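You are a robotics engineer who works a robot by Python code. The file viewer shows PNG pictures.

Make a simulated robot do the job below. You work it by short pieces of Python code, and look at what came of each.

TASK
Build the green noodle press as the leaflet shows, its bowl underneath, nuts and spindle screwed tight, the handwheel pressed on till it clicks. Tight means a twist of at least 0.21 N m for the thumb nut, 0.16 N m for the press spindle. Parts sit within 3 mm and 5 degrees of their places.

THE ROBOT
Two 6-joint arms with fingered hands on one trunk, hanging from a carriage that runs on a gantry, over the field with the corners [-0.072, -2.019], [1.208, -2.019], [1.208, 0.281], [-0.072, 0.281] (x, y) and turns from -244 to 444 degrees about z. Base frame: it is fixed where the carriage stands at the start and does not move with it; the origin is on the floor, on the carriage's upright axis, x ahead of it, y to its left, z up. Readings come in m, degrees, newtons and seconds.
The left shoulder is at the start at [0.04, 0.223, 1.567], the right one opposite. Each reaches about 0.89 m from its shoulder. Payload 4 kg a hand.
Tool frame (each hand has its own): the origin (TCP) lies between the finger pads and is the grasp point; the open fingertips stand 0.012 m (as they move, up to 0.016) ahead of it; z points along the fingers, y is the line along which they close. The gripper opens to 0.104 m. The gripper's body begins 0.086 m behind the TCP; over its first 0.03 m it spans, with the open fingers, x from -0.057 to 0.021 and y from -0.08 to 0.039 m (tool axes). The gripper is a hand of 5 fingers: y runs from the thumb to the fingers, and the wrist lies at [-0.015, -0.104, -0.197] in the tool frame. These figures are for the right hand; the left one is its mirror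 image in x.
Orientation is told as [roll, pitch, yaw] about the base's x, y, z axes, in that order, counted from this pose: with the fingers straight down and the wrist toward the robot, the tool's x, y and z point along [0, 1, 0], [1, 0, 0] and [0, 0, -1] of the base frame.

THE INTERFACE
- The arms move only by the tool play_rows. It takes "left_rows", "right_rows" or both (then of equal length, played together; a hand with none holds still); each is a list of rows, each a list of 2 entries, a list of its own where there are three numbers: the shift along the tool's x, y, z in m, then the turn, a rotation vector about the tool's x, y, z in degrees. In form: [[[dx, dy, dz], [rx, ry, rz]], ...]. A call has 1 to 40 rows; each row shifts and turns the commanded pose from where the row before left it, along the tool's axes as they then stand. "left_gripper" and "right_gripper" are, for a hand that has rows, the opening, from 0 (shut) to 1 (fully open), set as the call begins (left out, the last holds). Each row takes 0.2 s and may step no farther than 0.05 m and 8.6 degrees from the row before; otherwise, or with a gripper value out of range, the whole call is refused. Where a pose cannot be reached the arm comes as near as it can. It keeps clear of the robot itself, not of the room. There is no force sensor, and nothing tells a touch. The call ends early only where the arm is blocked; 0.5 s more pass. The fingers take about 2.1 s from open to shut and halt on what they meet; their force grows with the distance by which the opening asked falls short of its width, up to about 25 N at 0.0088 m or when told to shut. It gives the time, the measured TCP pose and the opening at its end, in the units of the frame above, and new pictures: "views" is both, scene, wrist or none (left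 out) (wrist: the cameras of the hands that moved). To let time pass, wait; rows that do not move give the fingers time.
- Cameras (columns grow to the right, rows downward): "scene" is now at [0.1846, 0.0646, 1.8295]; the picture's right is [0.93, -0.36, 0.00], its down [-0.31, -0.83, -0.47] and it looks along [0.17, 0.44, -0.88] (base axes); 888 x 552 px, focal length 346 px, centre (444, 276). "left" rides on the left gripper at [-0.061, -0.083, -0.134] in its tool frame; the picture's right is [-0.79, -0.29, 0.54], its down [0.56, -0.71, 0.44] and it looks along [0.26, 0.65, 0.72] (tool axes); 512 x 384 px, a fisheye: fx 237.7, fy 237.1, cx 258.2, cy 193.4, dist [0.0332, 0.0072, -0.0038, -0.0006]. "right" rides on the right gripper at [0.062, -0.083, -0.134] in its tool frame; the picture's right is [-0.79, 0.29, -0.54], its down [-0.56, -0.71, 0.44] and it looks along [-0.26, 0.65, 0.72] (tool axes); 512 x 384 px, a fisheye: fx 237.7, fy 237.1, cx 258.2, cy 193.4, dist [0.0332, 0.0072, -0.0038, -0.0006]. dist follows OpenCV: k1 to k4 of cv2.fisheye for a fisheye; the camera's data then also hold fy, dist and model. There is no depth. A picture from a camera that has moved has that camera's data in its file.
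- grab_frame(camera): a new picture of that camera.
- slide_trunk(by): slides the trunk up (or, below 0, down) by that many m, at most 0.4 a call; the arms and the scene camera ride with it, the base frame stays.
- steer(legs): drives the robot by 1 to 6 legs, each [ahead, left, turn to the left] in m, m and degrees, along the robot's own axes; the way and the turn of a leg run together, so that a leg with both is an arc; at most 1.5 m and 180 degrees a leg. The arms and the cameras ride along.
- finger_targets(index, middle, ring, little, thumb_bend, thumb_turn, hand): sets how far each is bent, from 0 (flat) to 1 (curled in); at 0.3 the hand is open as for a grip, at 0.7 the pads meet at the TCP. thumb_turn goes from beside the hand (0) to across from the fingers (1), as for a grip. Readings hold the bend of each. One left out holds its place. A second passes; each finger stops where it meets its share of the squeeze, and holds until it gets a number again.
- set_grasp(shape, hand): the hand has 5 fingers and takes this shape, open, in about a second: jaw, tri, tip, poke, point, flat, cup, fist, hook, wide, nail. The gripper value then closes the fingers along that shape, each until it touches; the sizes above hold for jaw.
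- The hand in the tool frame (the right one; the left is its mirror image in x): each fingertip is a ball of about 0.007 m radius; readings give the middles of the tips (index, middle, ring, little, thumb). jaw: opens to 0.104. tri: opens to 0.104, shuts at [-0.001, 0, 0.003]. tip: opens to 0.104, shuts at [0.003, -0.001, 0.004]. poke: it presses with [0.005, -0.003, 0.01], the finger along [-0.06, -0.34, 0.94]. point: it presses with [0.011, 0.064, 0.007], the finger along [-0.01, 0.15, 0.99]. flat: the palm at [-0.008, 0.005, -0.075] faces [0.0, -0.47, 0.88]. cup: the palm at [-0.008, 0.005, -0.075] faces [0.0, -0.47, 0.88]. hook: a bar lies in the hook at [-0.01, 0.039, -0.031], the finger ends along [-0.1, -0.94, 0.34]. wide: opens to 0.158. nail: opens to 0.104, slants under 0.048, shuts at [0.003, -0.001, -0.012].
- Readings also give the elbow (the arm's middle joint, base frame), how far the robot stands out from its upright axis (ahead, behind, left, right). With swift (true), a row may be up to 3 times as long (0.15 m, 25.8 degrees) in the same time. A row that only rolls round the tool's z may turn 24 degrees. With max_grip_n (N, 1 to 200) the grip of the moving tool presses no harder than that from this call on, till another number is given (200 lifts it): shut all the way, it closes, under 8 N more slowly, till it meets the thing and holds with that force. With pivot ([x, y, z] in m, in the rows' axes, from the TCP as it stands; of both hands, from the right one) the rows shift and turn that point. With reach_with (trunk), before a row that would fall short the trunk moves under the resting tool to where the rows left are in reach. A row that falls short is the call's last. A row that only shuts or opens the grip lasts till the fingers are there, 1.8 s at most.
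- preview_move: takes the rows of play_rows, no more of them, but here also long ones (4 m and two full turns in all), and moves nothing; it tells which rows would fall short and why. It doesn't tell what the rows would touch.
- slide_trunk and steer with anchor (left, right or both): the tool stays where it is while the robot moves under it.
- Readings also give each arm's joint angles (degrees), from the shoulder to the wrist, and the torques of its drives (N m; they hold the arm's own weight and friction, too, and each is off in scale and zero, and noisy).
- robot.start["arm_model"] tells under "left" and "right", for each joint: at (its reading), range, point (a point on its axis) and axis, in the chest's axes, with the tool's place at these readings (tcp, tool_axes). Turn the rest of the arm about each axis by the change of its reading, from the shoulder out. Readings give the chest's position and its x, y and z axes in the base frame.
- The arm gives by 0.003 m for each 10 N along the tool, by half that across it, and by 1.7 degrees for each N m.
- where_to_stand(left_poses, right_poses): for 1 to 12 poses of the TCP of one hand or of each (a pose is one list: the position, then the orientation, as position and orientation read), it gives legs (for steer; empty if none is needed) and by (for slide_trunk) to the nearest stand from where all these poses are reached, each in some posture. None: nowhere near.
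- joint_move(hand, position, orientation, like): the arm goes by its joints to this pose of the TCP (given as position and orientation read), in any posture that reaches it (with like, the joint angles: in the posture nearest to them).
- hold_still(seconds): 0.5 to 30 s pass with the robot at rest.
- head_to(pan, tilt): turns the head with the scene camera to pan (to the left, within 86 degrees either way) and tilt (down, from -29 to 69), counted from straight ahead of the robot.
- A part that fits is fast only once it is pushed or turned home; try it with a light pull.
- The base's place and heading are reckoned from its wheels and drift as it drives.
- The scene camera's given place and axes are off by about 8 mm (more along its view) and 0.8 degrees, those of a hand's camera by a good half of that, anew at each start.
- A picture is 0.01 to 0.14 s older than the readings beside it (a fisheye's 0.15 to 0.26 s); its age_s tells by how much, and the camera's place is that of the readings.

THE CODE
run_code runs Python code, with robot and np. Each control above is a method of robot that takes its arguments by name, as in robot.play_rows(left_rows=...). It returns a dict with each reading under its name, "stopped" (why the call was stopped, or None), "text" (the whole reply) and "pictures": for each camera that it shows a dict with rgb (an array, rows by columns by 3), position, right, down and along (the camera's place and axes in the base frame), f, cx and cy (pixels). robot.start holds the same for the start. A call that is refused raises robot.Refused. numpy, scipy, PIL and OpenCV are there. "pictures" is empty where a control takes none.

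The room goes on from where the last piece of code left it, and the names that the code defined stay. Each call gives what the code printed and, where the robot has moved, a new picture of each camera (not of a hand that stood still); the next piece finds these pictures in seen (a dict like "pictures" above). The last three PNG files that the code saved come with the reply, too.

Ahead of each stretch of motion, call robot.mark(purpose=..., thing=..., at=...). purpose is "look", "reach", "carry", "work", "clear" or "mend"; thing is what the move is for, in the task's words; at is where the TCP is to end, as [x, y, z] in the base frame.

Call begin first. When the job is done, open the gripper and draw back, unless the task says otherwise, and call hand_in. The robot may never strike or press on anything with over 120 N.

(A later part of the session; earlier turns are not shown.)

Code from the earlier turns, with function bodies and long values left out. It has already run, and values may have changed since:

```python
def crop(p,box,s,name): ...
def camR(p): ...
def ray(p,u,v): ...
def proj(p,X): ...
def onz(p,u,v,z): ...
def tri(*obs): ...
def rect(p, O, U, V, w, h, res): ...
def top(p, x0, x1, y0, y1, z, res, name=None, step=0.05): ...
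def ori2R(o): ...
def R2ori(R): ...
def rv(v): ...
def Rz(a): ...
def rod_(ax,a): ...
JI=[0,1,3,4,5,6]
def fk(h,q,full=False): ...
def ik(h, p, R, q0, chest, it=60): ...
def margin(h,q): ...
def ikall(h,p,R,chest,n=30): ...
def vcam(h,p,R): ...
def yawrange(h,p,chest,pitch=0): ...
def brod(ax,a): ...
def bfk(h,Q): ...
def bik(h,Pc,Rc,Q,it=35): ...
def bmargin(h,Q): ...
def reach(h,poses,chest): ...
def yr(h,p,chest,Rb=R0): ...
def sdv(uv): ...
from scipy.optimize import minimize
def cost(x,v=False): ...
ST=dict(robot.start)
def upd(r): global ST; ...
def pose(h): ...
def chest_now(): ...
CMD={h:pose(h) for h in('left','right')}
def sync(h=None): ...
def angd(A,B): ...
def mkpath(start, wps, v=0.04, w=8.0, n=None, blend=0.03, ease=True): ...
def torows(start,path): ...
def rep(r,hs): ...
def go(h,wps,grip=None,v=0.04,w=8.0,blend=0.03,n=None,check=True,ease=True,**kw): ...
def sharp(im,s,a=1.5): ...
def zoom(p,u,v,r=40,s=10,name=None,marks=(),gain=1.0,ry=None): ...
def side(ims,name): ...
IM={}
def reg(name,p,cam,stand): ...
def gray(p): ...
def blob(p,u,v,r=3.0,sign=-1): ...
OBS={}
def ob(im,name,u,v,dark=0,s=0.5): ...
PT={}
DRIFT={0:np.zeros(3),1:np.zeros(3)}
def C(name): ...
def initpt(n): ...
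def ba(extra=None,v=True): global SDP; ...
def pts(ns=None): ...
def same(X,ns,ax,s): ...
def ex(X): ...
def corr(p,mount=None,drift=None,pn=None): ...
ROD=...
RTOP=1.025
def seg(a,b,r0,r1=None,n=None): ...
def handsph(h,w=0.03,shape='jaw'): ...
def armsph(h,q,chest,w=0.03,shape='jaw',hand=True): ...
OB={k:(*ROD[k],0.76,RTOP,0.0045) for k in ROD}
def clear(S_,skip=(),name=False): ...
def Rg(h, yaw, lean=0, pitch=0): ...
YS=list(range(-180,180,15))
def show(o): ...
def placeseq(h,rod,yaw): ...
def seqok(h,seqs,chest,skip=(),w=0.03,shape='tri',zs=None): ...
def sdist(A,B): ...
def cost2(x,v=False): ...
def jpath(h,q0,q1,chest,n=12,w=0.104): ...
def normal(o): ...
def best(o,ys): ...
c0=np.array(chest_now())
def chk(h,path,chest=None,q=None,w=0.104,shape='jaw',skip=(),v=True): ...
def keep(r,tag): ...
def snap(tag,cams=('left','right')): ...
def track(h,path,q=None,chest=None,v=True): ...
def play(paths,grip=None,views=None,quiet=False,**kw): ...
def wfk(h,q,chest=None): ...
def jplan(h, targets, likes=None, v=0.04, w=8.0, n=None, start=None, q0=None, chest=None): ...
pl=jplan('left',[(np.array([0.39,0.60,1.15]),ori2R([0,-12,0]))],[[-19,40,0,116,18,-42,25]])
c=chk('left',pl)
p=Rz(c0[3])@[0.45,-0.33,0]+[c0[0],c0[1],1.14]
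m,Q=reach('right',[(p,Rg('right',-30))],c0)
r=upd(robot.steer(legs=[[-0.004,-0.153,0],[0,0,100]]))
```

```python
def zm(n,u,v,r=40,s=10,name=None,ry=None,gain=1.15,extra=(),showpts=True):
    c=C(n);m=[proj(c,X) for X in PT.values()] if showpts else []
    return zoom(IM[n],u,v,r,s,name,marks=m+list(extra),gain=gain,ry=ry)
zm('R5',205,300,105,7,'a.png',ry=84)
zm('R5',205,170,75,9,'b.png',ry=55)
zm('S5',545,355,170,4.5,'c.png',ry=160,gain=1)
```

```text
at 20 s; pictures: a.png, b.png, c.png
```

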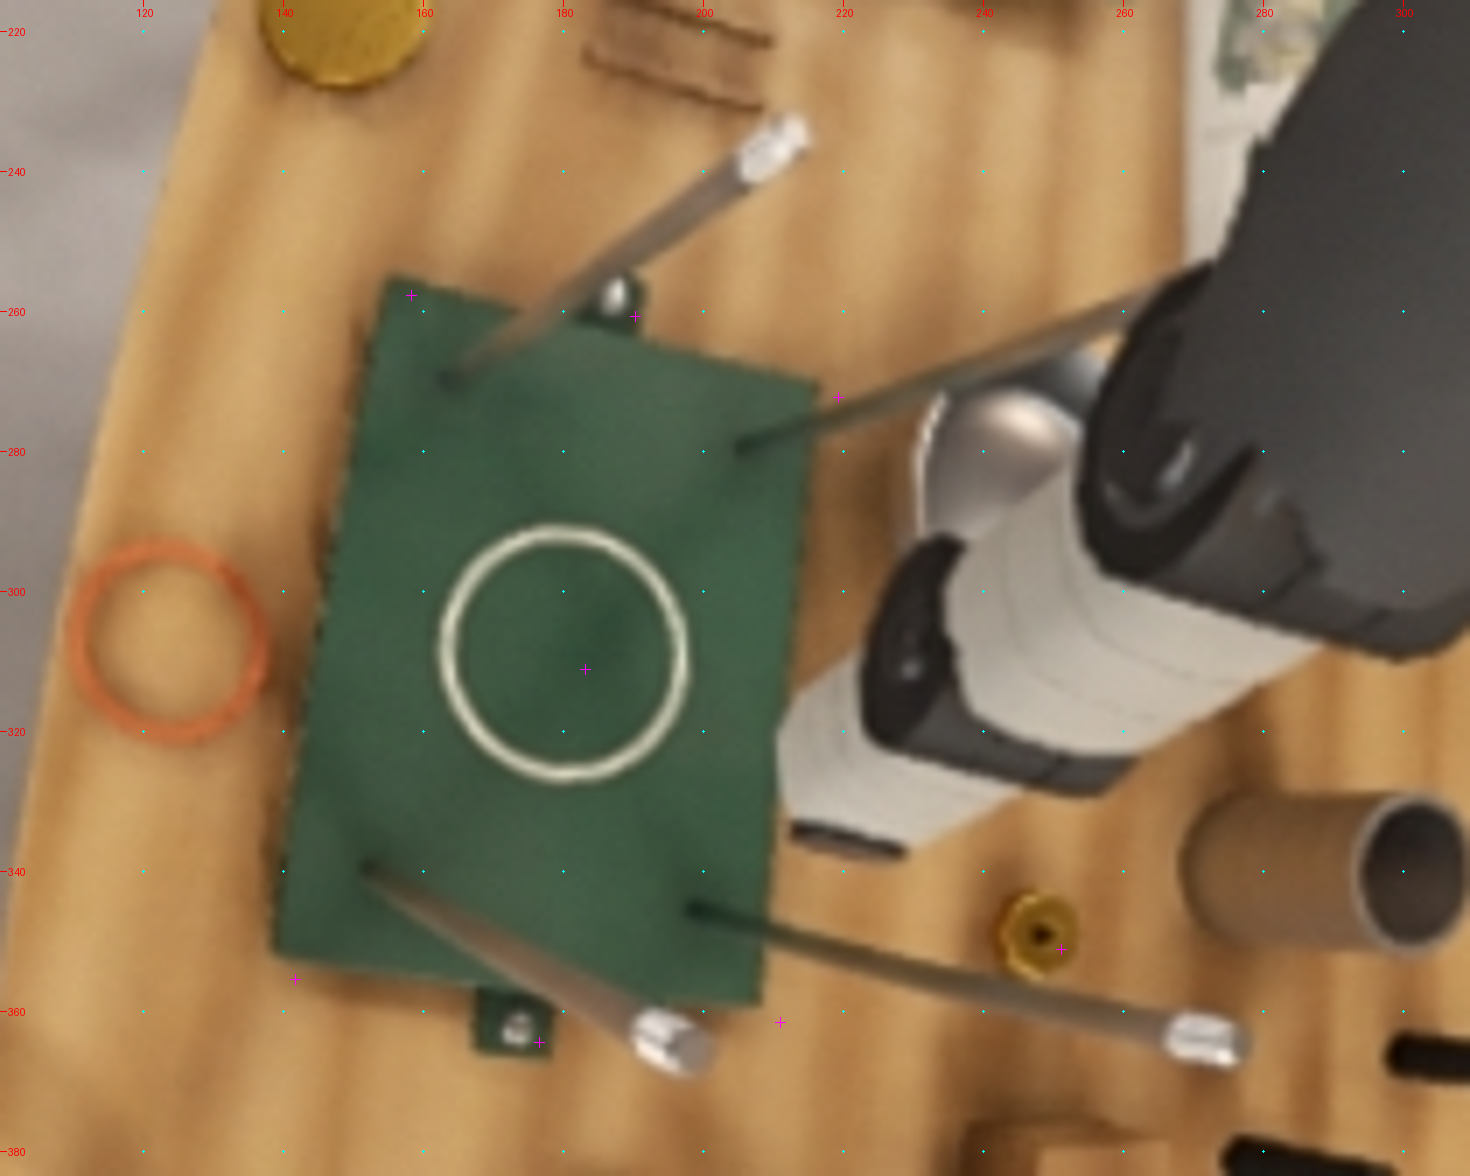

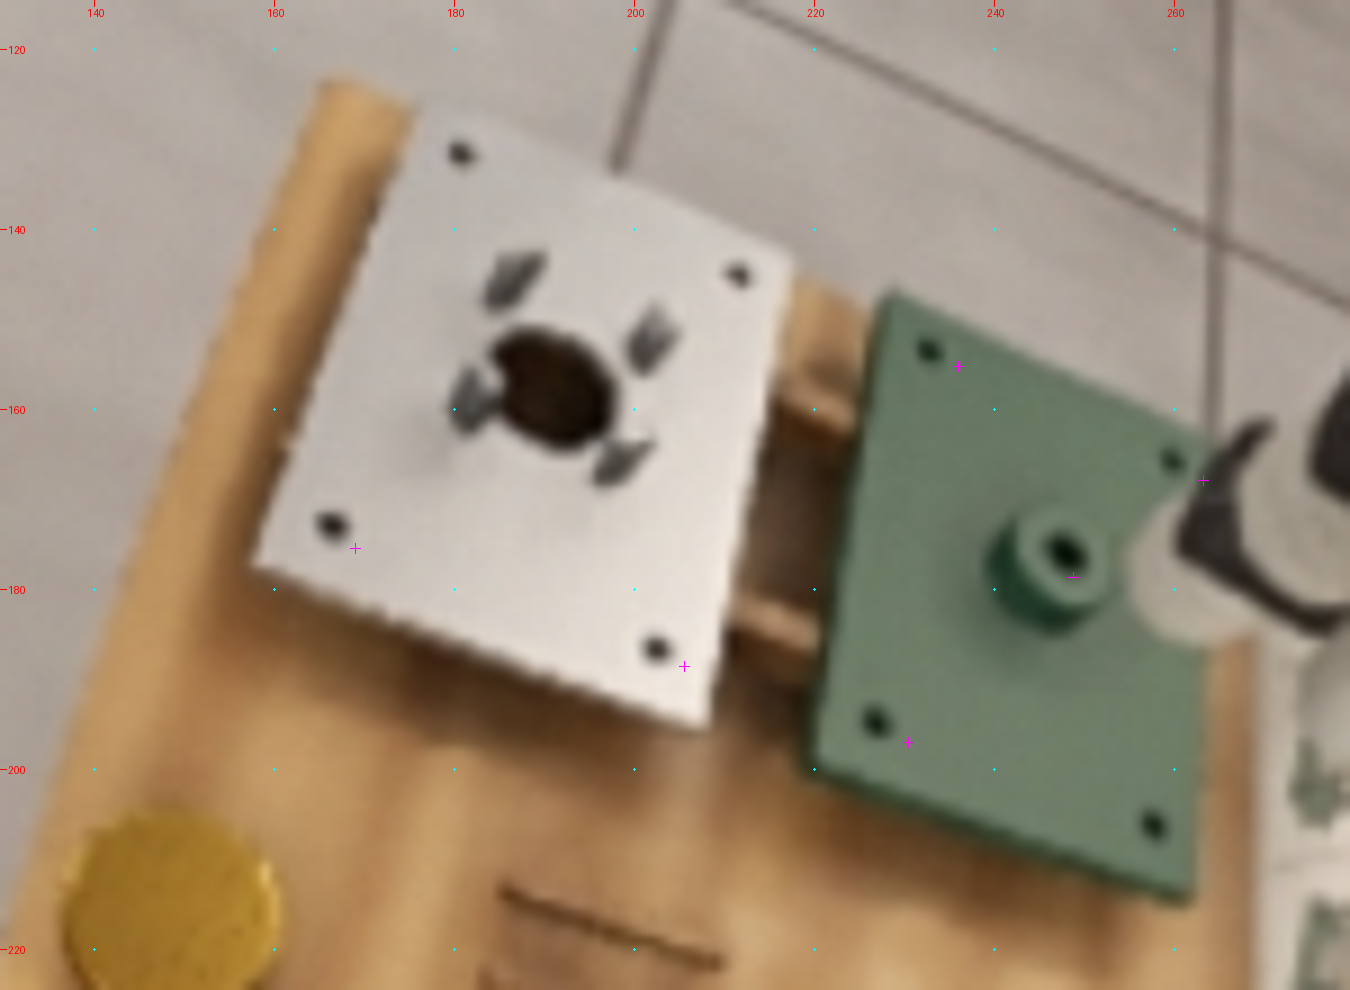

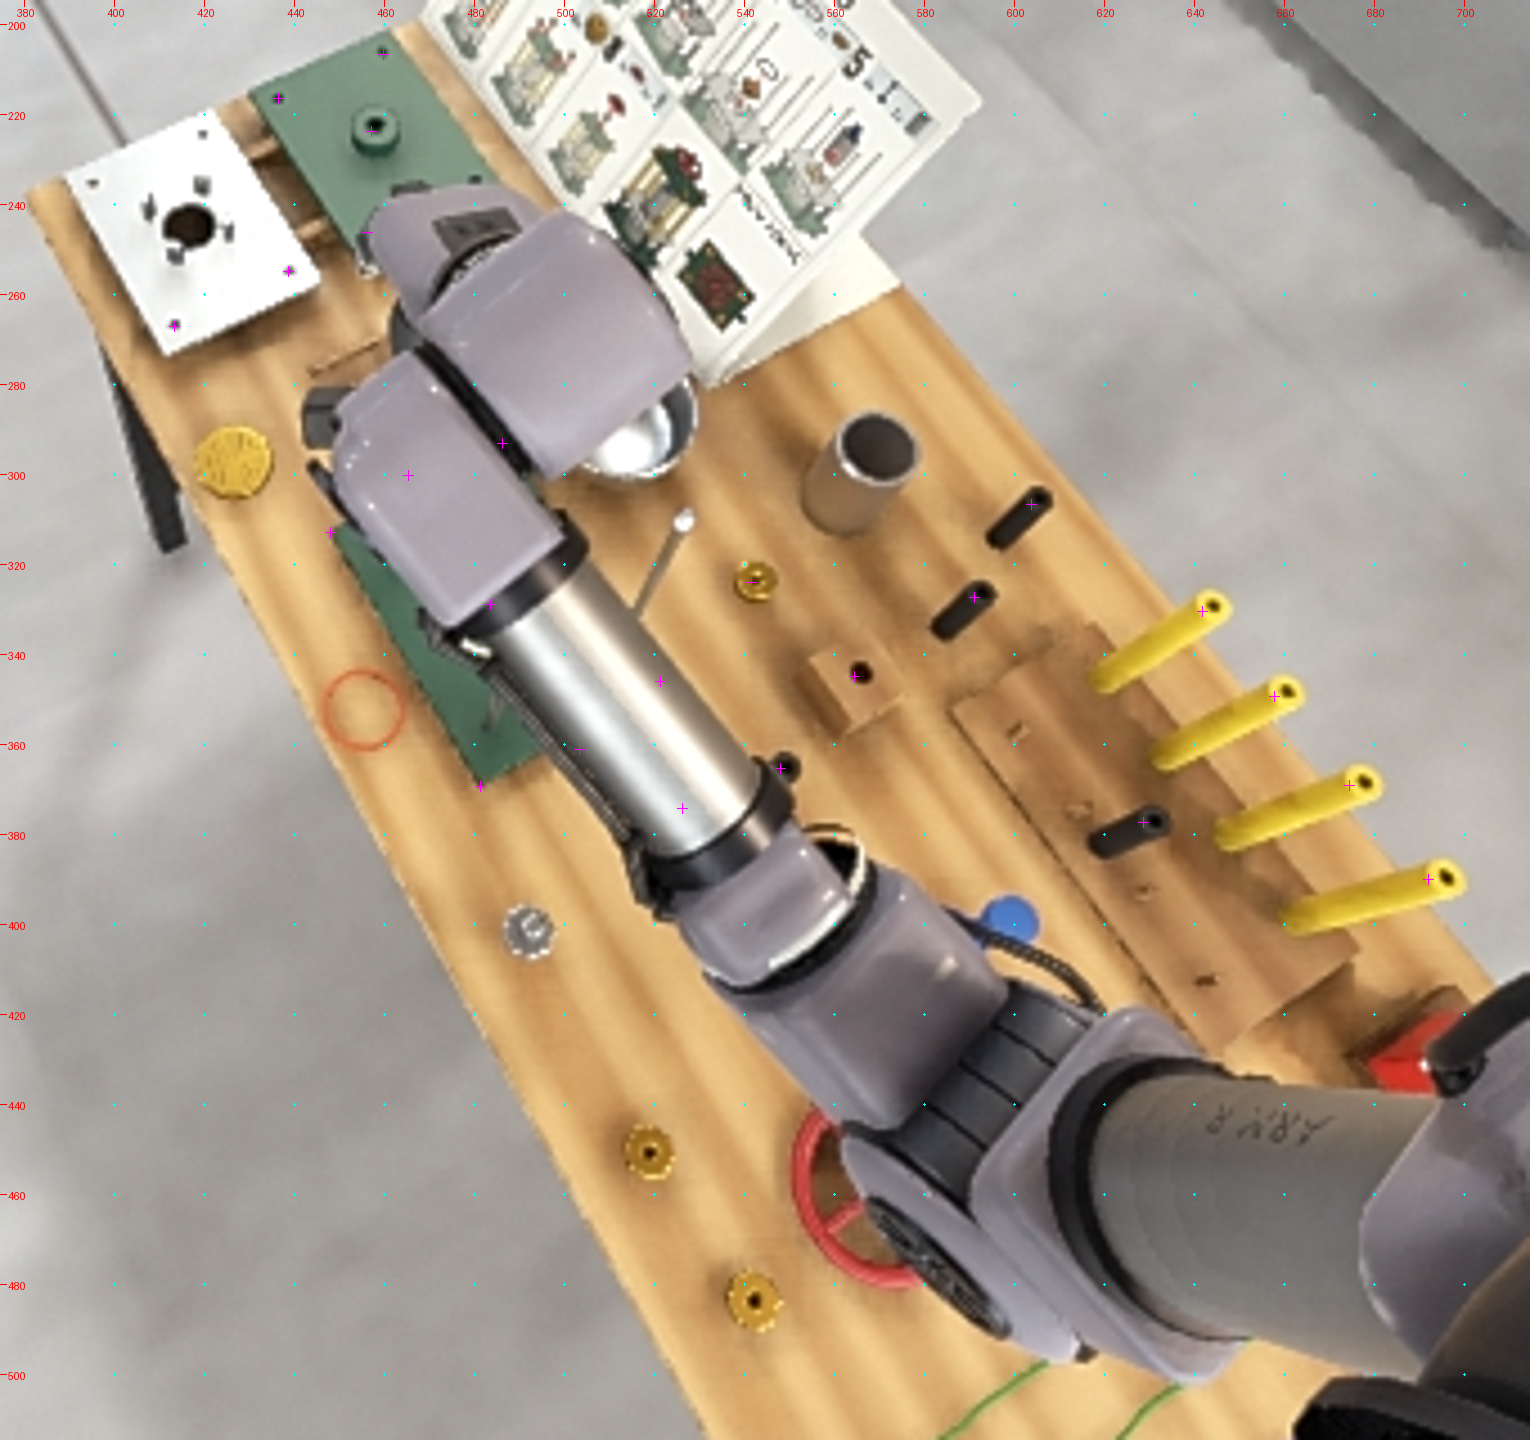

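```python
for n,u,v,d in [('bC',155,254.4,0),('bD',216.8,270,0),('bB',208.3,359,0),('bA',138.2,351.8,0),('ringc',180.1,309,0),('sR',173.4,362.5,0),('n1',248,349,3),('mA',166.4,173,3),('mB',202.4,186.6,3),('mC',180.7,131.6,2.5),('mD',211.5,145,2.5),('gA',226.8,194.8,2.8),('gB',257.6,206.2,2.8),('gC',232.7,153.5,2.6),('gD',259.7,165.7,2.3),('boss',247.8,176,3.5)]: ob('R5',n,u,v,d)
for n,u,v,d in [('mA',413.3,266.7,2),('mB',438.7,254.7,2),('mC',395.3,235,2),('mD',419.6,224.3,2),('gC',436.5,216.3,2),('gD',459.7,206,2),('gB',480,234.5,1.7),('boss',458,222.2,2.7),('n1',542.5,323.5,2),('blk',565.8,344,3.5),('k1',605.5,305.3,2),('k2',592.8,326.3,2),('k3',631.2,377,2.2),('y1',644,329.3,2.6),('y2',660.7,348.2,2.6),('y3',677.8,368.2,2.6),('y4',696,389.5,2.6),('n3',518.8,450.8,2.2),('n4',542.2,483.5,2.2)]: ob('S5',n,u,v,d)
def auto(im,names,size=0.0045,maxd=2.5,v=True):
    c=C(im);o=[]
    for n in names:
        uv=proj(c,PT[n]);r=max(2.0,1.5*(0.007 if n in('blk','boss') else size)*c['f']/np.linalg.norm(PT[n]-c['position']))
        if not(3<uv[0]<c['rgb'].shape[1]-3 and 3<uv[1]<c['rgb'].shape[0]-3): continue
        b=blob(IM[im],*uv,r);e=np.array(b)-uv
        if np.linalg.norm(e)<maxd: OBS[(im,n)]=(*b,0.35);o.append('%s(%.1f,%.1f)'%(n,*e))
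        else: o.append('%s MISS'%n)
    if v: print(im,*o)
ba(ex,v=False)
auto('S0',['y1','y2','y3','k1','k2','k3','k4','blk','n1','n3','n4','gA','gB'])
auto('S2',['k1','k2','k3','k4','blk','n1','n2','n3','n4','gA','gB','mA'])
auto('S4',['y1','y2','y3','y4','k1','k2','k3','k4','blk','n1','n2','n3','n4'])
auto('L4',['y1','y2','y3','y4','k1','k2','k3','blk','n1','gB'])
auto('R4',['y3','y4'])
ba(ex);pts()
side([zm('L4',440,230,72,5,ry=150),zm('S4',360,440,120,5,ry=110,gain=1)],'b.png')
```

```text
S0 y1(-0.1,-0.3) y2(0.1,-0.5) y3(0.1,-0.4) k1(0.0,-0.4) k2(0.0,-0.3) k3(0.1,-0.3) k4(0.1,-0.0) blk(0.0,-0.3) n1(0.1,-0.6) n3(0.4,-0.2) n4(0.5,-0.1) gA(-0.5,-0.2) gB(-0.4,0.0)
S2 k1(0.2,-0.3) k2(0.2,-0.3) k3(0.4,-0.3) k4(0.5,-0.2) blk(0.3,-0.3) n1(0.2,-0.4) n2(0.0,0.1) n3(0.7,-0.2) n4(0.5,-0.1) gA(-0.1,-0.0) gB(-0.1,0.2) mA(0.1,0.0)
S4 y1 MISS y2 MISS y3 MISS y4 MISS k1 MISS k2 MISS k3 MISS k4 MISS blk MISS n1 MISS n2 MISS n3 MISS n4 MISS
L4 y1(0.2,0.3) y2(-0.1,0.2) y3(-0.1,0.3) y4(-0.0,0.3) k1(0.1,0.4) k2(0.1,0.4) k3(0.1,0.4) blk(0.1,0.1) n1(0.5,0.3) gB(0.9,0.2)
R4 y3(-1.5,-0.9) y4(-1.6,-0.8)
cost 19.3 nobs 131
scene [ 4.2  3.1 15.6] [-0.12 -0.39  0.52] sd [3.5 3.6 3.6] [0.18 0.19 0.2 ]
left [-2.8  3.3 -1.8] [-0.31  0.21  0.1 ] sd [2.5 2.4 2.3] [0.21 0.21 0.16]
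right [3.1 0.9 2. ] [-0.25  0.67 -0.15] sd [2.2 2.1 2.2] [0.2  0.19 0.16]
drift {0: [-1.41, 1.26, 0.04], 1: [0.46, 1.87, -0.0], 2: [0.0, 0.0, 0.0]}
bA [0.1417 0.4115 0.7546] [1.9 2.1 4. ]
bB [0.2913 0.412  0.7546] [2.4 2.3 4. ]
bC [0.1417 0.6208 0.7546] [2.3 2.8 4. ]
bD [0.2908 0.6212 0.7546] [2.8 3.  4. ]
blk [0.3967 0.3462 0.792 ] [2.6 2.3 3.6]
boss [0.3375 0.9004 0.7883] [3.7 4.8 5. ]
gA [0.2869 0.825  0.7703] [3.2 4.  4.5]
gB [0.3878 0.8247 0.7703] [3.7 4.2 4.5]
gC [0.287  0.9769 0.7703] [3.7 5.  4.5]
gD [0.3879 0.9765 0.7703] [4.1 5.1 4.5]
k1 [0.5692 0.3831 0.8179] [3.5 2.8 3.4]
k2 [0.49   0.3489 0.8179] [3.  2.6 3.4]
k3 [0.4809 0.181  0.8275] [2.9 2.5 3.4]
k4 [0.3052 0.3177 0.8179] [2.2 2.1 3.4]
mA [0.1157 0.8235 0.7684] [2.8 4.5 5.7]
mB [0.2161 0.8234 0.7684] [3.2 4.6 5.7]
mC [0.1153 0.9743 0.7684] [3.3 5.8 5.7]
mD [0.2158 0.9743 0.7684] [3.7 5.9 5.7]
n1 [0.3878 0.4395 0.7611] [2.7 2.5 3.8]
n2 [0.2519 0.3317 0.7607] [2.2 2.  3.9]
n3 [0.1145 0.1736 0.7608] [1.8 1.7 4. ]
n4 [0.1242 0.0807 0.7608] [1.9 1.9 4. ]
ringc [0.2162 0.5165 0.7547] [2.3 2.5 4. ]
sL [0.2164 0.6341 0.7493] [2.6 3.1 5.5]
sR [0.2164 0.3993 0.7511] [2.1 2.1 4.5]
y1 [0.5574 0.266  0.907 ] [3.2 2.7 3. ]
y2 [0.5572 0.2059 0.9071] [3.2 2.7 3. ]
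y3 [0.5572 0.1456 0.9071] [3.1 2.7 3. ]
y4 [0.5569 0.0855 0.9071] [3.1 2.8 3. ]
at 20 s; pictures: b.png
```

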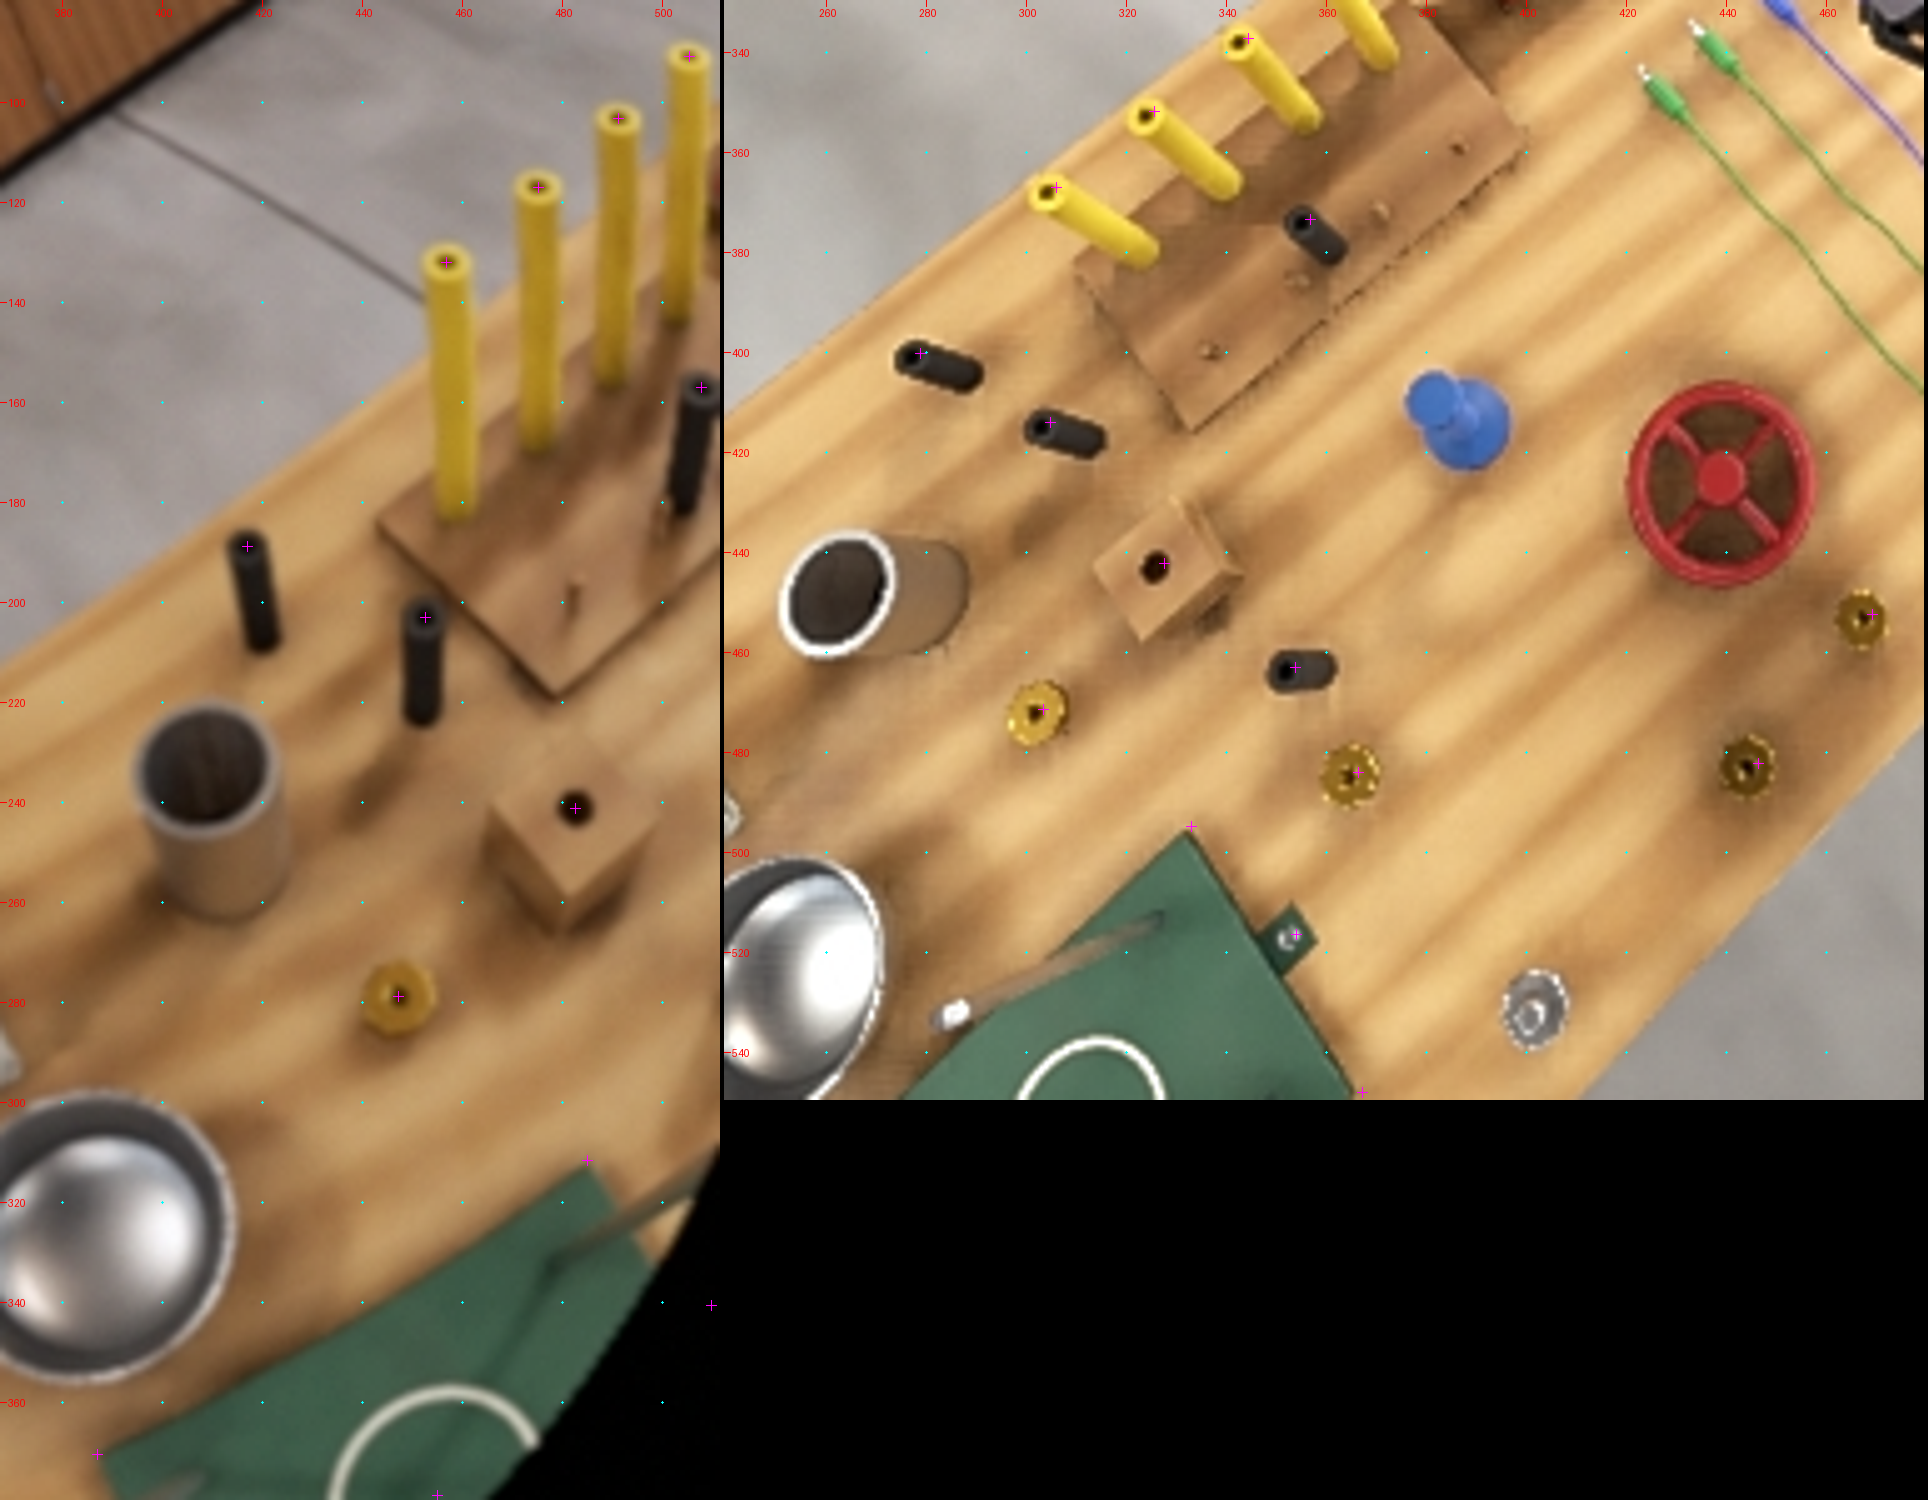

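```python
c=C('S4')
for n in ['y1','y2','y3','k1','k2','k3','k4','blk','n1','n2','n3','n4']:
    u,v=proj(c,PT[n])+[-1.9,0.8];ob('S4',n,u,v,3.5 if n=='blk' else 2.3)
ob('S4','bB',332.2,495.3);ob('S4','sR',352.3,517.3)
ba(ex);pts(['bA','bD','k1','k2','k3','k4','ringc'])
cen=np.mean([PT[n] for n in('bA','bB','bC','bD')],0);print(cen)
TZ=PT['bA'][2]-0.01
for k,(a,b) in dict(A=(-1,-1),B=(1,-1),C=(-1,1),D=(1,1)).items(): ROD[k]=cen[:2]+[0.05*a,0.075*b]
print('rod tips',tri((C('R5'),197.3,365.7),(C('S2'),433,363.5),(C('S0'),384.2,303.5)),tri((C('R5'),274.7,364.2),(C('S2'),473.4,348.7),(C('S4'),282,533.5)))
for k in ROD: OB[k]=(*ROD[k],0.76,RTOP,0.0045)
for k in('k1','k2','k3','k4','y1','y2','y3','y4'):OB[k]=(*PT[k][:2],TZ,PT[k][2],0.0095)
OB['table']=(0.36,0.3,0,TZ,1.0)
chest=chest_now()
for zc in(1.45,1.5,1.55,1.6):
    print(zc)
    for rod in 'ABCD': print('  ',rod,show(normal(seqok('right',[placeseq('right',rod,y) for y in YS],chest,skip=(rod,),zs=[zc]*5))),end='')
    print()
    for k in('k1','k2','k3','k4'): print(' ',k,show(normal(seqok('right',[[(PT[k]+[0,0,0.08],Rg('right',y)),(PT[k]-[0,0,0.012],Rg('right',y))] for y in YS],chest,skip=(k,),zs=[zc]*2))),end='')
    print()
```

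```text
cost 23.4 nobs 145
scene [ 6.9  1.5 18.1] [-0.18 -0.49  0.49] sd [2.6 2.8 3.3] [0.13 0.16 0.18]
left [-2.8  3.1 -0.9] [-0.37  0.21  0.06] sd [2.5 2.3 2.3] [0.2  0.21 0.16]
right [2.6 0.  1.7] [-0.25  0.59 -0.21] sd [2.1 2.  2.2] [0.2  0.18 0.16]
drift {0: [-3.02, 2.15, 0.08], 1: [-1.17, 2.12, 0.04], 2: [0.0, 0.0, 0.0]}
bA [0.1411 0.412  0.7556] [1.8 2.1 3.9]
bD [0.2895 0.6214 0.7556] [2.6 2.9 3.9]
k1 [0.5673 0.3845 0.8192] [3.3 2.7 3.3]
k2 [0.4885 0.3503 0.8193] [2.8 2.4 3.3]
k3 [0.4798 0.1829 0.8288] [2.7 2.2 3.3]
k4 [0.3044 0.3189 0.8193] [2.1 1.9 3.3]
ringc [0.2152 0.5168 0.7556] [2.2 2.4 3.9]
[0.2154 0.5166 0.7556]
rod tips (array([0.1659, 0.4423, 1.024 ]), [0.0004, 0.0007, 0.0003]) (array([0.266 , 0.4426, 1.0219]), [0.0002, 0.0007, 0.0007])
1.45
   A x...........|.+##xx......   B ............|...+........   C ............|.+xxxxxxx...   D ............|.xxxxx##....
  k1 .........###|####........  k2 ........####|###++....xx#  k3 ............|............  k4 ####xx....x#|#######++++#
1.5
   A ............|.###xxxxxxxx   B ............|.+####......   C ............|+#xxxxxx....   D ............|xxxxxx......
  k1 ...........#|#####.......  k2 ........####|####....#...  k3 ###+.....+##|+x.........#  k4 ###xxx...xx#|############
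1.55
   A ............|++#..xxxx...   B ............|x+..####....   C ............|.....x......   D ............|............
  k1 ............|............  k2 ..........##|###.........  k3 ........+###|#xx.........  k4 ###xx...xxx#|######.#####
1.6
   A ............|.....xx.....   B ............|....#.......   C ............|............   D ............|............
  k1 ............|............  k2 ............|............  k3 .........###|#x..........  k4 .........xx#|#####.#####.
at 20 s; pictures: none, as the robot has not moved
```

```python
chest=np.array(chest_now());chest[2]=1.48;RS=[]
for rod,yaws in(('A',(20,30,40)),('B',(35,45,60)),('C',(5,12,20)),('D',(85,95,105))):
  for yaw in yaws:
    o=seqok('right',[placeseq('right',rod,yaw)],chest,skip=(rod,))[0];print(rod,yaw,round(o[0]),round(o[1],3),[a.round().astype(int).tolist() for a in o[2][::2]] if o[2] else None)
    if o[2] and yaw==yaws[1]:
        for a in o[2]: RS.append(armsph('right',a,chest))
RS=np.vstack(RS)[::2]
T=np.array([[*ROD[k],z] for k in ROD for z in(0.95,1.025,1.09)])
def cost2(x,v=False):
    q=np.zeros(7);q[JI]=x;p,R=wfk('left',q,chest)
    cam=vcam('left',p,R);s=sdv(proj(cam,T));d=np.linalg.norm(T-cam['position'],axis=1)
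    A=armsph('left',q,chest,0.104)[::2];cl=sdist(A,RS);c2=clear(A)
    c=d.mean()*5+(np.maximum(0,25-s)**2).sum()*3e-4+1e3*max(0,0.05-cl)**2+1e3*max(0,0.05-c2)**2+0.01*max(0,10-margin('left',q))**2+30*(cam['position'][2]-1.05)**2+0.01*max(0,40-q[3])**2+0.01*max(0,25-abs(q[5]))**2
    if v: print(q.round(),p,R2ori(R),'cam',cam['position'],'d',d[1::3],'s',s.min().round(),'cl',round(cl,3),round(c2,3),'c',round(c,2)); return p,R,q
    return c
res=[]
for x0 in([12,-12,41,101,-50,-76],[10,-10,60,60,-50,-40],[10,-10,60,90,-30,-90],[15,-12,50,30,-30,0],[15,-12,50,120,-50,-100]):
    r=minimize(cost2,x0,method='BFGS',options=dict(maxiter=60,eps=1e-2));res.append(cost2(r.x,True))
```

```text
A 20 9 0.036 [[-2, -14, 0, 121, -53, -104, 62], [-26, -10, 0, 113, -47, -57, 103], [-19, -3, 0, 74, -65, -40, 139]]
A 30 9 0.029 [[-5, -14, 0, 124, -49, -99, 53], [-29, -6, 0, 116, -39, -53, 94], [-21, 0, 0, 75, -63, -31, 133]]
A 40 10 0.018 [[-7, -13, 0, 128, -44, -95, 45], [-31, 0, 0, 118, -29, -49, 85], [-23, 3, 0, 76, -59, -23, 125]]
B 35 10 0.049 [[-14, 19, 0, 132, -18, -105, 68], [-38, 24, 0, 116, -24, -49, 110], [-25, 14, 0, 74, -54, -22, 135]]
B 45 9 0.064 [[-19, 24, 0, 135, -12, -100, 66], [-41, 31, 0, 115, -19, -41, 108], [-25, 18, 0, 72, -55, -13, 133]]
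B 60 6 0.064 [[-29, 39, 0, 138, -1, -88, 69], [-45, 41, 0, 113, -12, -28, 103], [-25, 19, 0, 78, -5, -8, 74]]
C 5 3 0.037 [[24, -3, 0, 87, -43, -112, 84], [3, -5, 0, 87, -48, -73, 116], [10, -2, 0, 45, -61, -51, 148]]
C 12 7 0.023 [[22, -3, 0, 90, -42, -108, 77], [1, -3, 0, 90, -45, -68, 110], [7, -1, 0, 49, -60, -45, 142]]
C 20 10 0.009 [[20, -3, 0, 94, -41, -105, 70], [-2, -1, 0, 94, -39, -64, 102], [5, 1, 0, 52, -59, -39, 136]]
D 85 29 0.019 [[-3, 39, 0, 115, 20, -75, 34], [-10, 43, 0, 94, 57, -38, 24], [9, 29, 0, 50, 80, -34, -25]]
D 95 29 0.019 [[-5, 45, 0, 115, 29, -69, 27], [-6, 45, 0, 89, 72, -44, 5], [20, 30, 0, 33, 89, -44, -46]]
D 105 -1 -1 None
[ 22. -15.   0.  40. 113. -61. -88.] [-0.0127  0.5525  1.0201] [-74.7215 -44.6719  98.2827] cam [-0.1067  0.4114  1.0295] d [0.2739 0.3734 0.3264 0.4135] s 24.0 cl 0.054 0.175 c 1.83
[ 23. -15.   0.  40.  98. -56. -50.] [-0.0213  0.5471  0.9885] [-82.8134 -14.2952  93.887 ] cam [-0.1399  0.4389  1.0441] d [0.3059 0.4057 0.3419 0.4335] s 24.0 cl 0.05 0.178 c 1.92
[ 23. -15.   0.  40. 110. -61. -87.] [-0.0135  0.5588  1.0202] [-71.8817 -44.7524  95.0136] cam [-0.1102  0.4198  1.0333] d [0.2766 0.3764 0.3249 0.4131] s 24.0 cl 0.06 0.173 c 1.83
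[ 24. -16.   0.  40.  65. -73.  -1.] [-0.0236  0.46    0.9441] [-89.134   25.3758  68.5925] cam [-0.1653  0.4645  1.0376] d [0.3318 0.4315 0.3545 0.4493] s 65.0 cl 0.059 0.119 c 2.05
[ 22. -16.   0.  40. 114. -65. -96.] [-0.0081  0.5479  1.0302] [-72.0969 -52.5125  96.358 ] cam [-0.1019  0.4064  1.0255] d [0.2696 0.369  0.3252 0.4114] s 24.0 cl 0.052 0.173 c 1.83
at 20 s; pictures: none, as the robot has not moved
```

```python
def trunk(by,**kw):
    z0=ST['chest position'][2];r=upd(robot.slide_trunk(by=by,**kw));dz=ST['chest position'][2]-z0
    an=kw.get('anchor')
    for h in('left','right'):
        if an not in(h,'both'): CMD[h]=(CMD[h][0]+[0,0,by],CMD[h][1])
    print('trunk',ST['chest position'],dz);rep(r,['left','right']);return r
dzT=1.48-ST['chest position'][2]
LOBS=(np.array([-0.0127,0.5525,1.0201]),ori2R([-74.7,-44.7,98.3]));qobs=[22,-15,0,40,113,-61,-88]
pl=jplan('left',[(LOBS[0]-[0,0,dzT],LOBS[1])],[qobs])
tgt=PT['k2']+[0,0,0.04]
pr=mkpath(CMD['right'],[(np.array([0.36,0.42,1.11]),Rg('right',45)),(tgt-[0,0,dzT],Rg('right',30))],n=len(pl),blend=0.08)
a=chk('left',pl);b=chk('right',pr)
print(min(sdist(armsph('left',x,chest_now(),0.104),armsph('right',y,chest_now(),0.104)) for x,y in zip(a['Q'],b['Q'])))
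assert a['ok'] and b['ok'] and a['cl']>0.03 and b['cl']>0.03 and a['step']<25
robot.mark(purpose='reach',thing='black spacer',at=(PT['k2']-[0,0,0.009]).tolist())
r=upd(robot.set_grasp(shape='tri',hand='right'));print(ST['right_fingertips'],ST['right_bend'])
play({'left':pl,'right':pr},{'right':0.42})
snap('6',('left','right'))
trunk(dzT)
snap('7',('left','right','scene'));print(ST['right_fingertips'])
```

```text
chk left n 20 err 0.0001 margin 8 step 8 clear 0.176 A row 19 end [ 21. -15.   0.  40. 113. -61. -88.]
chk right n 20 err 0.0000 margin 21 step 8 clear 0.072 y1 row 19 end [-38.  38.   0.  83. -11. -45. 105.]
0.31333512464526875
[[0.0108, 0.0584, 0.0018], [-0.0099, 0.0587, 0.0035], [-0.0261, -0.0072, -0.0511], [-0.0418, -0.0109, -0.0561], [-0.0003, -0.0596, 0.0021]] [0.3, 0.3, 0.92, 0.92, 0.3, 0.98]
left [-0.0587  0.5368  1.0699] [-67.5, -39.9, 92.3] err mm [-46.  -15.7 -37.1] deg 7.26 w 0.1037 q [17.5, -11.4, 0.0, 47.7, 105.0, -59.6, -78.7]
right [0.47   0.3601 0.9673] [0.2, -0.1, 32.1] err mm [-18.5   9.8  21.1] deg 2.11 w 0.0434 q [-39.4, 39.4, 0.0, 89.7, -9.7, -48.6, 104.4]
time: 24.9
left_position: [-0.0587, 0.5368, 1.0699]
left_orientation: [-67.5, -39.9, 92.3]
left_grip_width: 0.1037
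left_shape: jaw
left_bend: [0.3, 0.3, 0.3, 0.3, 0.3, 0.98]
left_fingertips: [[-0.0107, 0.0578, 0.0025], [0.0103, 0.0591, 0.0039], [0.0305, 0.0583, 0.0008], [0.0546, 0.0551, -0.0184], [0.0006, -0.0599, 0.0015]]
left_joint angles: [17.5, -11.4, 0.0, 47.7, 105.0, -59.6, -78.7]
left_joint torques: [11.96, -5.63, -1.05, 7.18, 1.55, -0.73, -0.09]
left_elbow: [-0.2532, 0.1612, 1.2545]
left hand out of reach, approached as far as the arm can: row 18 (row 18: the arm would meet the robot's
Traceback (most recent call last):
  File "code34", line 18, in <module>
    play({'left':pl,'right':pr},{'right':0.42})
    ~~~~^^^^^^^^^^^^^^^^^^^^^^^^^^^^^^^^^^^^^^^
  File "code25", line 23, in play
    rep(r,paths.keys());print(r['text'][:600]);raise RuntimeError('move fell short')
                                               ^^^^^^^^^^^^^^^^^^^^^^^^^^^^^^^^^^^^^
RuntimeError: move fell short
at 25 s; pictures: scene, right, left
```

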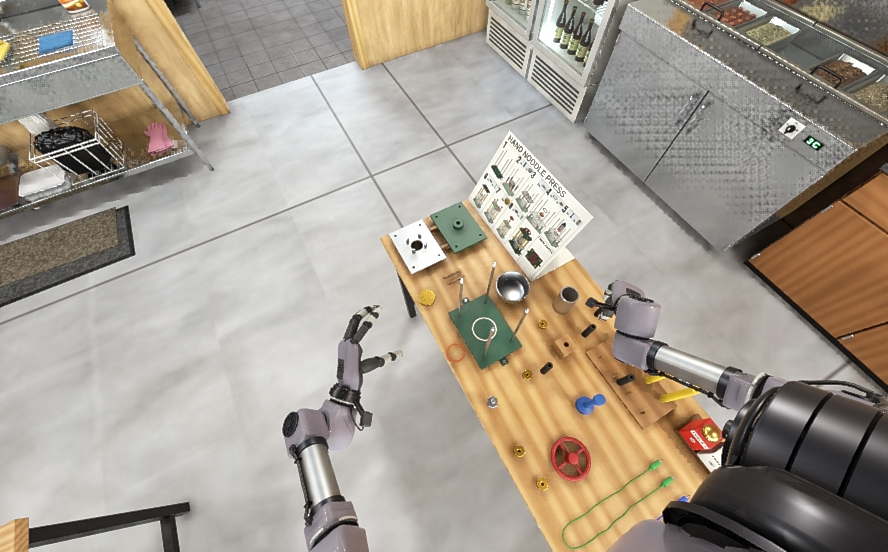

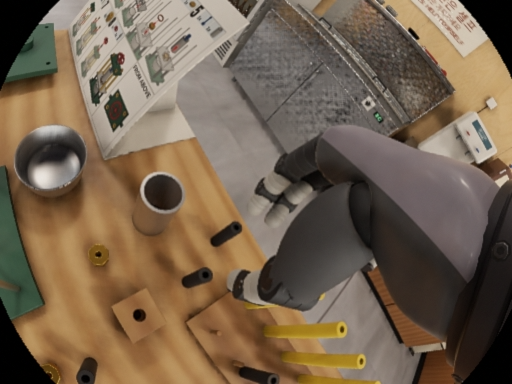

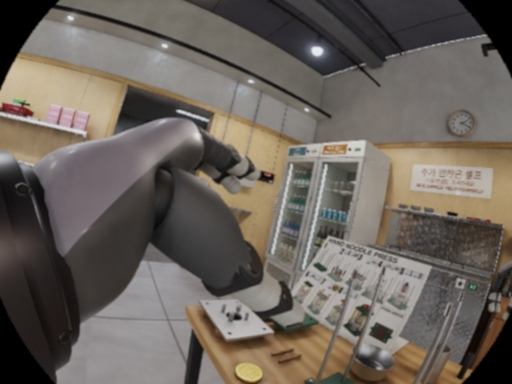

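```python
sync();snap('6',('left','right','scene'))
def preview(h,poses,dz=0,start=None):
    # poses in base frame for a trunk that will be dz higher than now
    rows=torows(start or CMD[h],[(np.asarray(p,float)-[0,0,dz],R) for p,R in poses])
    r=robot.preview_move(**{h+'_rows':rows});return r['text']
for rod,yaw in(('A',30),('B',40),('C',12),('D',90)):
    print(rod,preview('right',[((0.42,0.38,1.1),Rg('right',30))]+placeseq('right',rod,yaw),dzT))
```

```text
A right hand would fall short: row 1, 2, 3 (row 1: joint 1 at its end (1 is at the shoulder); short by 0.123 m and 1.0 degrees; another posture of the arm reaches the last pose; with reach_with the robot looks for a place from which the rows are in reach)
right fingertips at the last pose, as now bent (base frame): [[0.186, 0.464, 0.913], [0.194, 0.45, 0.904], [0.185, 0.395, 0.947], [0.191, 0.378, 0.945], [0.139, 0.428, 0.91]]
B right hand would fall short: row 1, 2 (row 1: joint 1 at its end (1 is at the shoulder); short by 0.123 m and 1.0 degrees; another posture of the arm reaches the last pose; with reach_with the robot looks for a place from which the rows are in reach)
right fingertips at the last pose, as now bent (base frame): [[0.282, 0.467, 0.913], [0.292, 0.455, 0.904], [0.293, 0.399, 0.947], [0.301, 0.383, 0.945], [0.242, 0.423, 0.91]]
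C right hand would fall short: row 1, 2 (row 1: joint 1 at its end (1 is at the shoulder); short by 0.123 m and 1.0 degrees; another posture of the arm reaches the last pose; with reach_with the robot looks for a place from which the rows are in reach)
right fingertips at the last pose, as now bent (base frame): [[0.192, 0.606, 0.912], [0.196, 0.591, 0.903], [0.169, 0.541, 0.946], [0.17, 0.524, 0.944], [0.136, 0.587, 0.909]]
D right hand would fall short: row 1, 2 (row 1: joint 1 at its end (1 is at the shoulder); short by 0.123 m and 1.0 degrees; another posture of the arm reaches the last pose; with reach_with the robot looks for a place from which the rows are in reach)
right fingertips at the last pose, as now bent (base frame): [[0.257, 0.62, 0.912], [0.273, 0.62, 0.903], [0.316, 0.584, 0.946], [0.333, 0.581, 0.944], [0.264, 0.561, 0.909]]
at 25 s; pictures: scene
```

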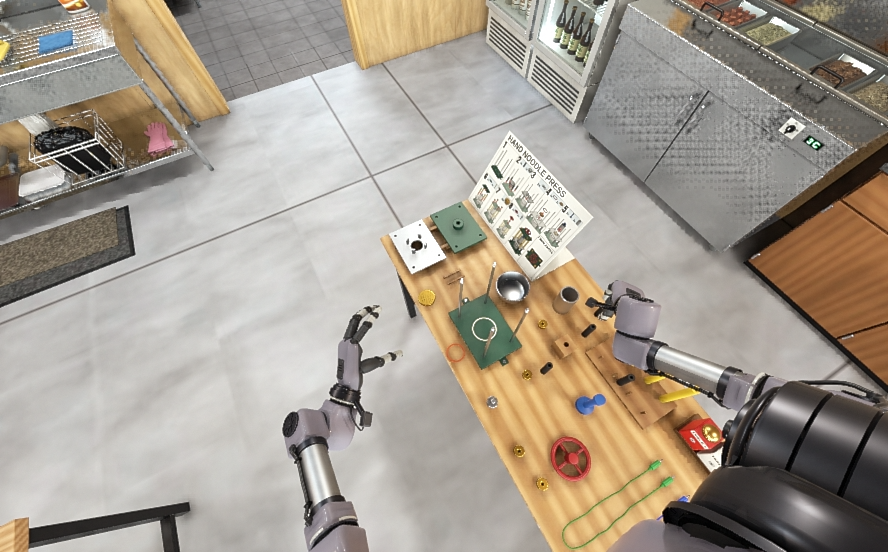

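```python
auto('R6',['k1','k2','k3','k4','blk','n1','y1','y2','boss','gB'],maxd=4)
auto('S6',['k2','k3','k4','blk','n1','n2','n3','n4','boss','gA','gB','gC','gD','mA','mB','mC','mD'])
ba(ex);pts(['k2','bA'])
zm('L6',340,320,150,5,'a.png',ry=64);zm('R6',180,270,180,4,'b.png',ry=114)
chest=np.array(chest_now());chest[2]=1.48
st=(PT['k2']+[0,0,0.08],Rg('right',30))
for rod,yaw in(('A',30),('B',40),('C',12),('D',90)):
    sq=placeseq('right',rod,yaw)
    q0=ik('right',*st,ST['right_joint angles'],chest)[0]
    qe=normal(seqok('right',[sq],chest,skip=(rod,)))[0][2][0]
    path=jplan('right',[sq[0]],[qe],start=st,q0=q0,chest=chest)
    print(np.array([p for p,R in path])[::2].round(3).tolist())
    print(rod,preview('right',[st]+path[1::2]+sq,dzT).split('\n')[0])
```

```text
R6 k1(2.5,0.9) k2(3.2,0.6) k3(2.4,0.7) k4 MISS blk(3.5,0.4) n1(3.7,0.6) y1 MISS y2(2.2,0.0) boss(0.5,-1.7) gB(2.1,0.1)
S6 k2(0.9,0.2) k3(0.9,0.2) k4(0.8,0.1) blk(0.9,0.2) n1(0.4,0.1) n2(0.6,0.3) n3(0.6,0.2) n4(0.7,0.2) boss(0.7,0.1) gA(0.9,0.1) gB(0.7,-0.1) gC(0.9,0.0) gD(0.7,0.2) mA(0.8,0.0) mB(0.8,-0.0) mC(0.8,0.0) mD(0.8,0.0)
cost 35.6 nobs 170
scene [ 6.6  1.3 15.8] [-0.16 -0.42  0.59] sd [2.4 2.7 3. ] [0.12 0.14 0.17]
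left [-3.8  4.2 -0.9] [-0.22  0.21  0.08] sd [2.3 2.2 2.2] [0.19 0.2  0.15]
right [ 2.  -0.6  2.2] [-0.4   0.77 -0.2 ] sd [1.9 1.8 2.2] [0.17 0.13 0.14]
drift {0: [-0.31, -0.63, 0.01], 1: [1.53, 0.15, -0.03], 2: [0.0, 0.0, 0.0]}
k2 [0.4921 0.3478 0.8173] [2.1 2.  3. ]
bA [0.1432 0.411  0.7531] [1.5 1.8 3.5]
[[0.478, 0.352, 0.897], [0.416, 0.375, 0.902], [0.352, 0.404, 0.925], [0.294, 0.429, 0.962], [0.242, 0.445, 1.011], [0.193, 0.448, 1.066], [0.165, 0.442, 1.1]]
A right hand would fall short: row 8, 9 (row 8: the arm would meet the robot's body; short by 0.012 m and 1.0 degrees; another posture of the arm reaches the last pose; with reach_with the robot looks for a place from which the rows are in reach)
[[0.479, 0.356, 0.901], [0.422, 0.39, 0.927], [0.365, 0.422, 0.971], [0.314, 0.441, 1.028], [0.274, 0.443, 1.087]]
B every row is in reach
[[0.484, 0.361, 0.898], [0.443, 0.416, 0.906], [0.391, 0.467, 0.927], [0.335, 0.51, 0.957], [0.279, 0.545, 0.996], [0.224, 0.572, 1.043], [0.176, 0.589, 1.089]]
C every row is in reach
[[0.484, 0.36, 0.9], [0.444, 0.414, 0.92], [0.399, 0.468, 0.95], [0.354, 0.516, 0.99], [0.311, 0.557, 1.038], [0.273, 0.586, 1.088]]
D every row is in reach
at 25 s; pictures: scene, a.png, b.png
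```

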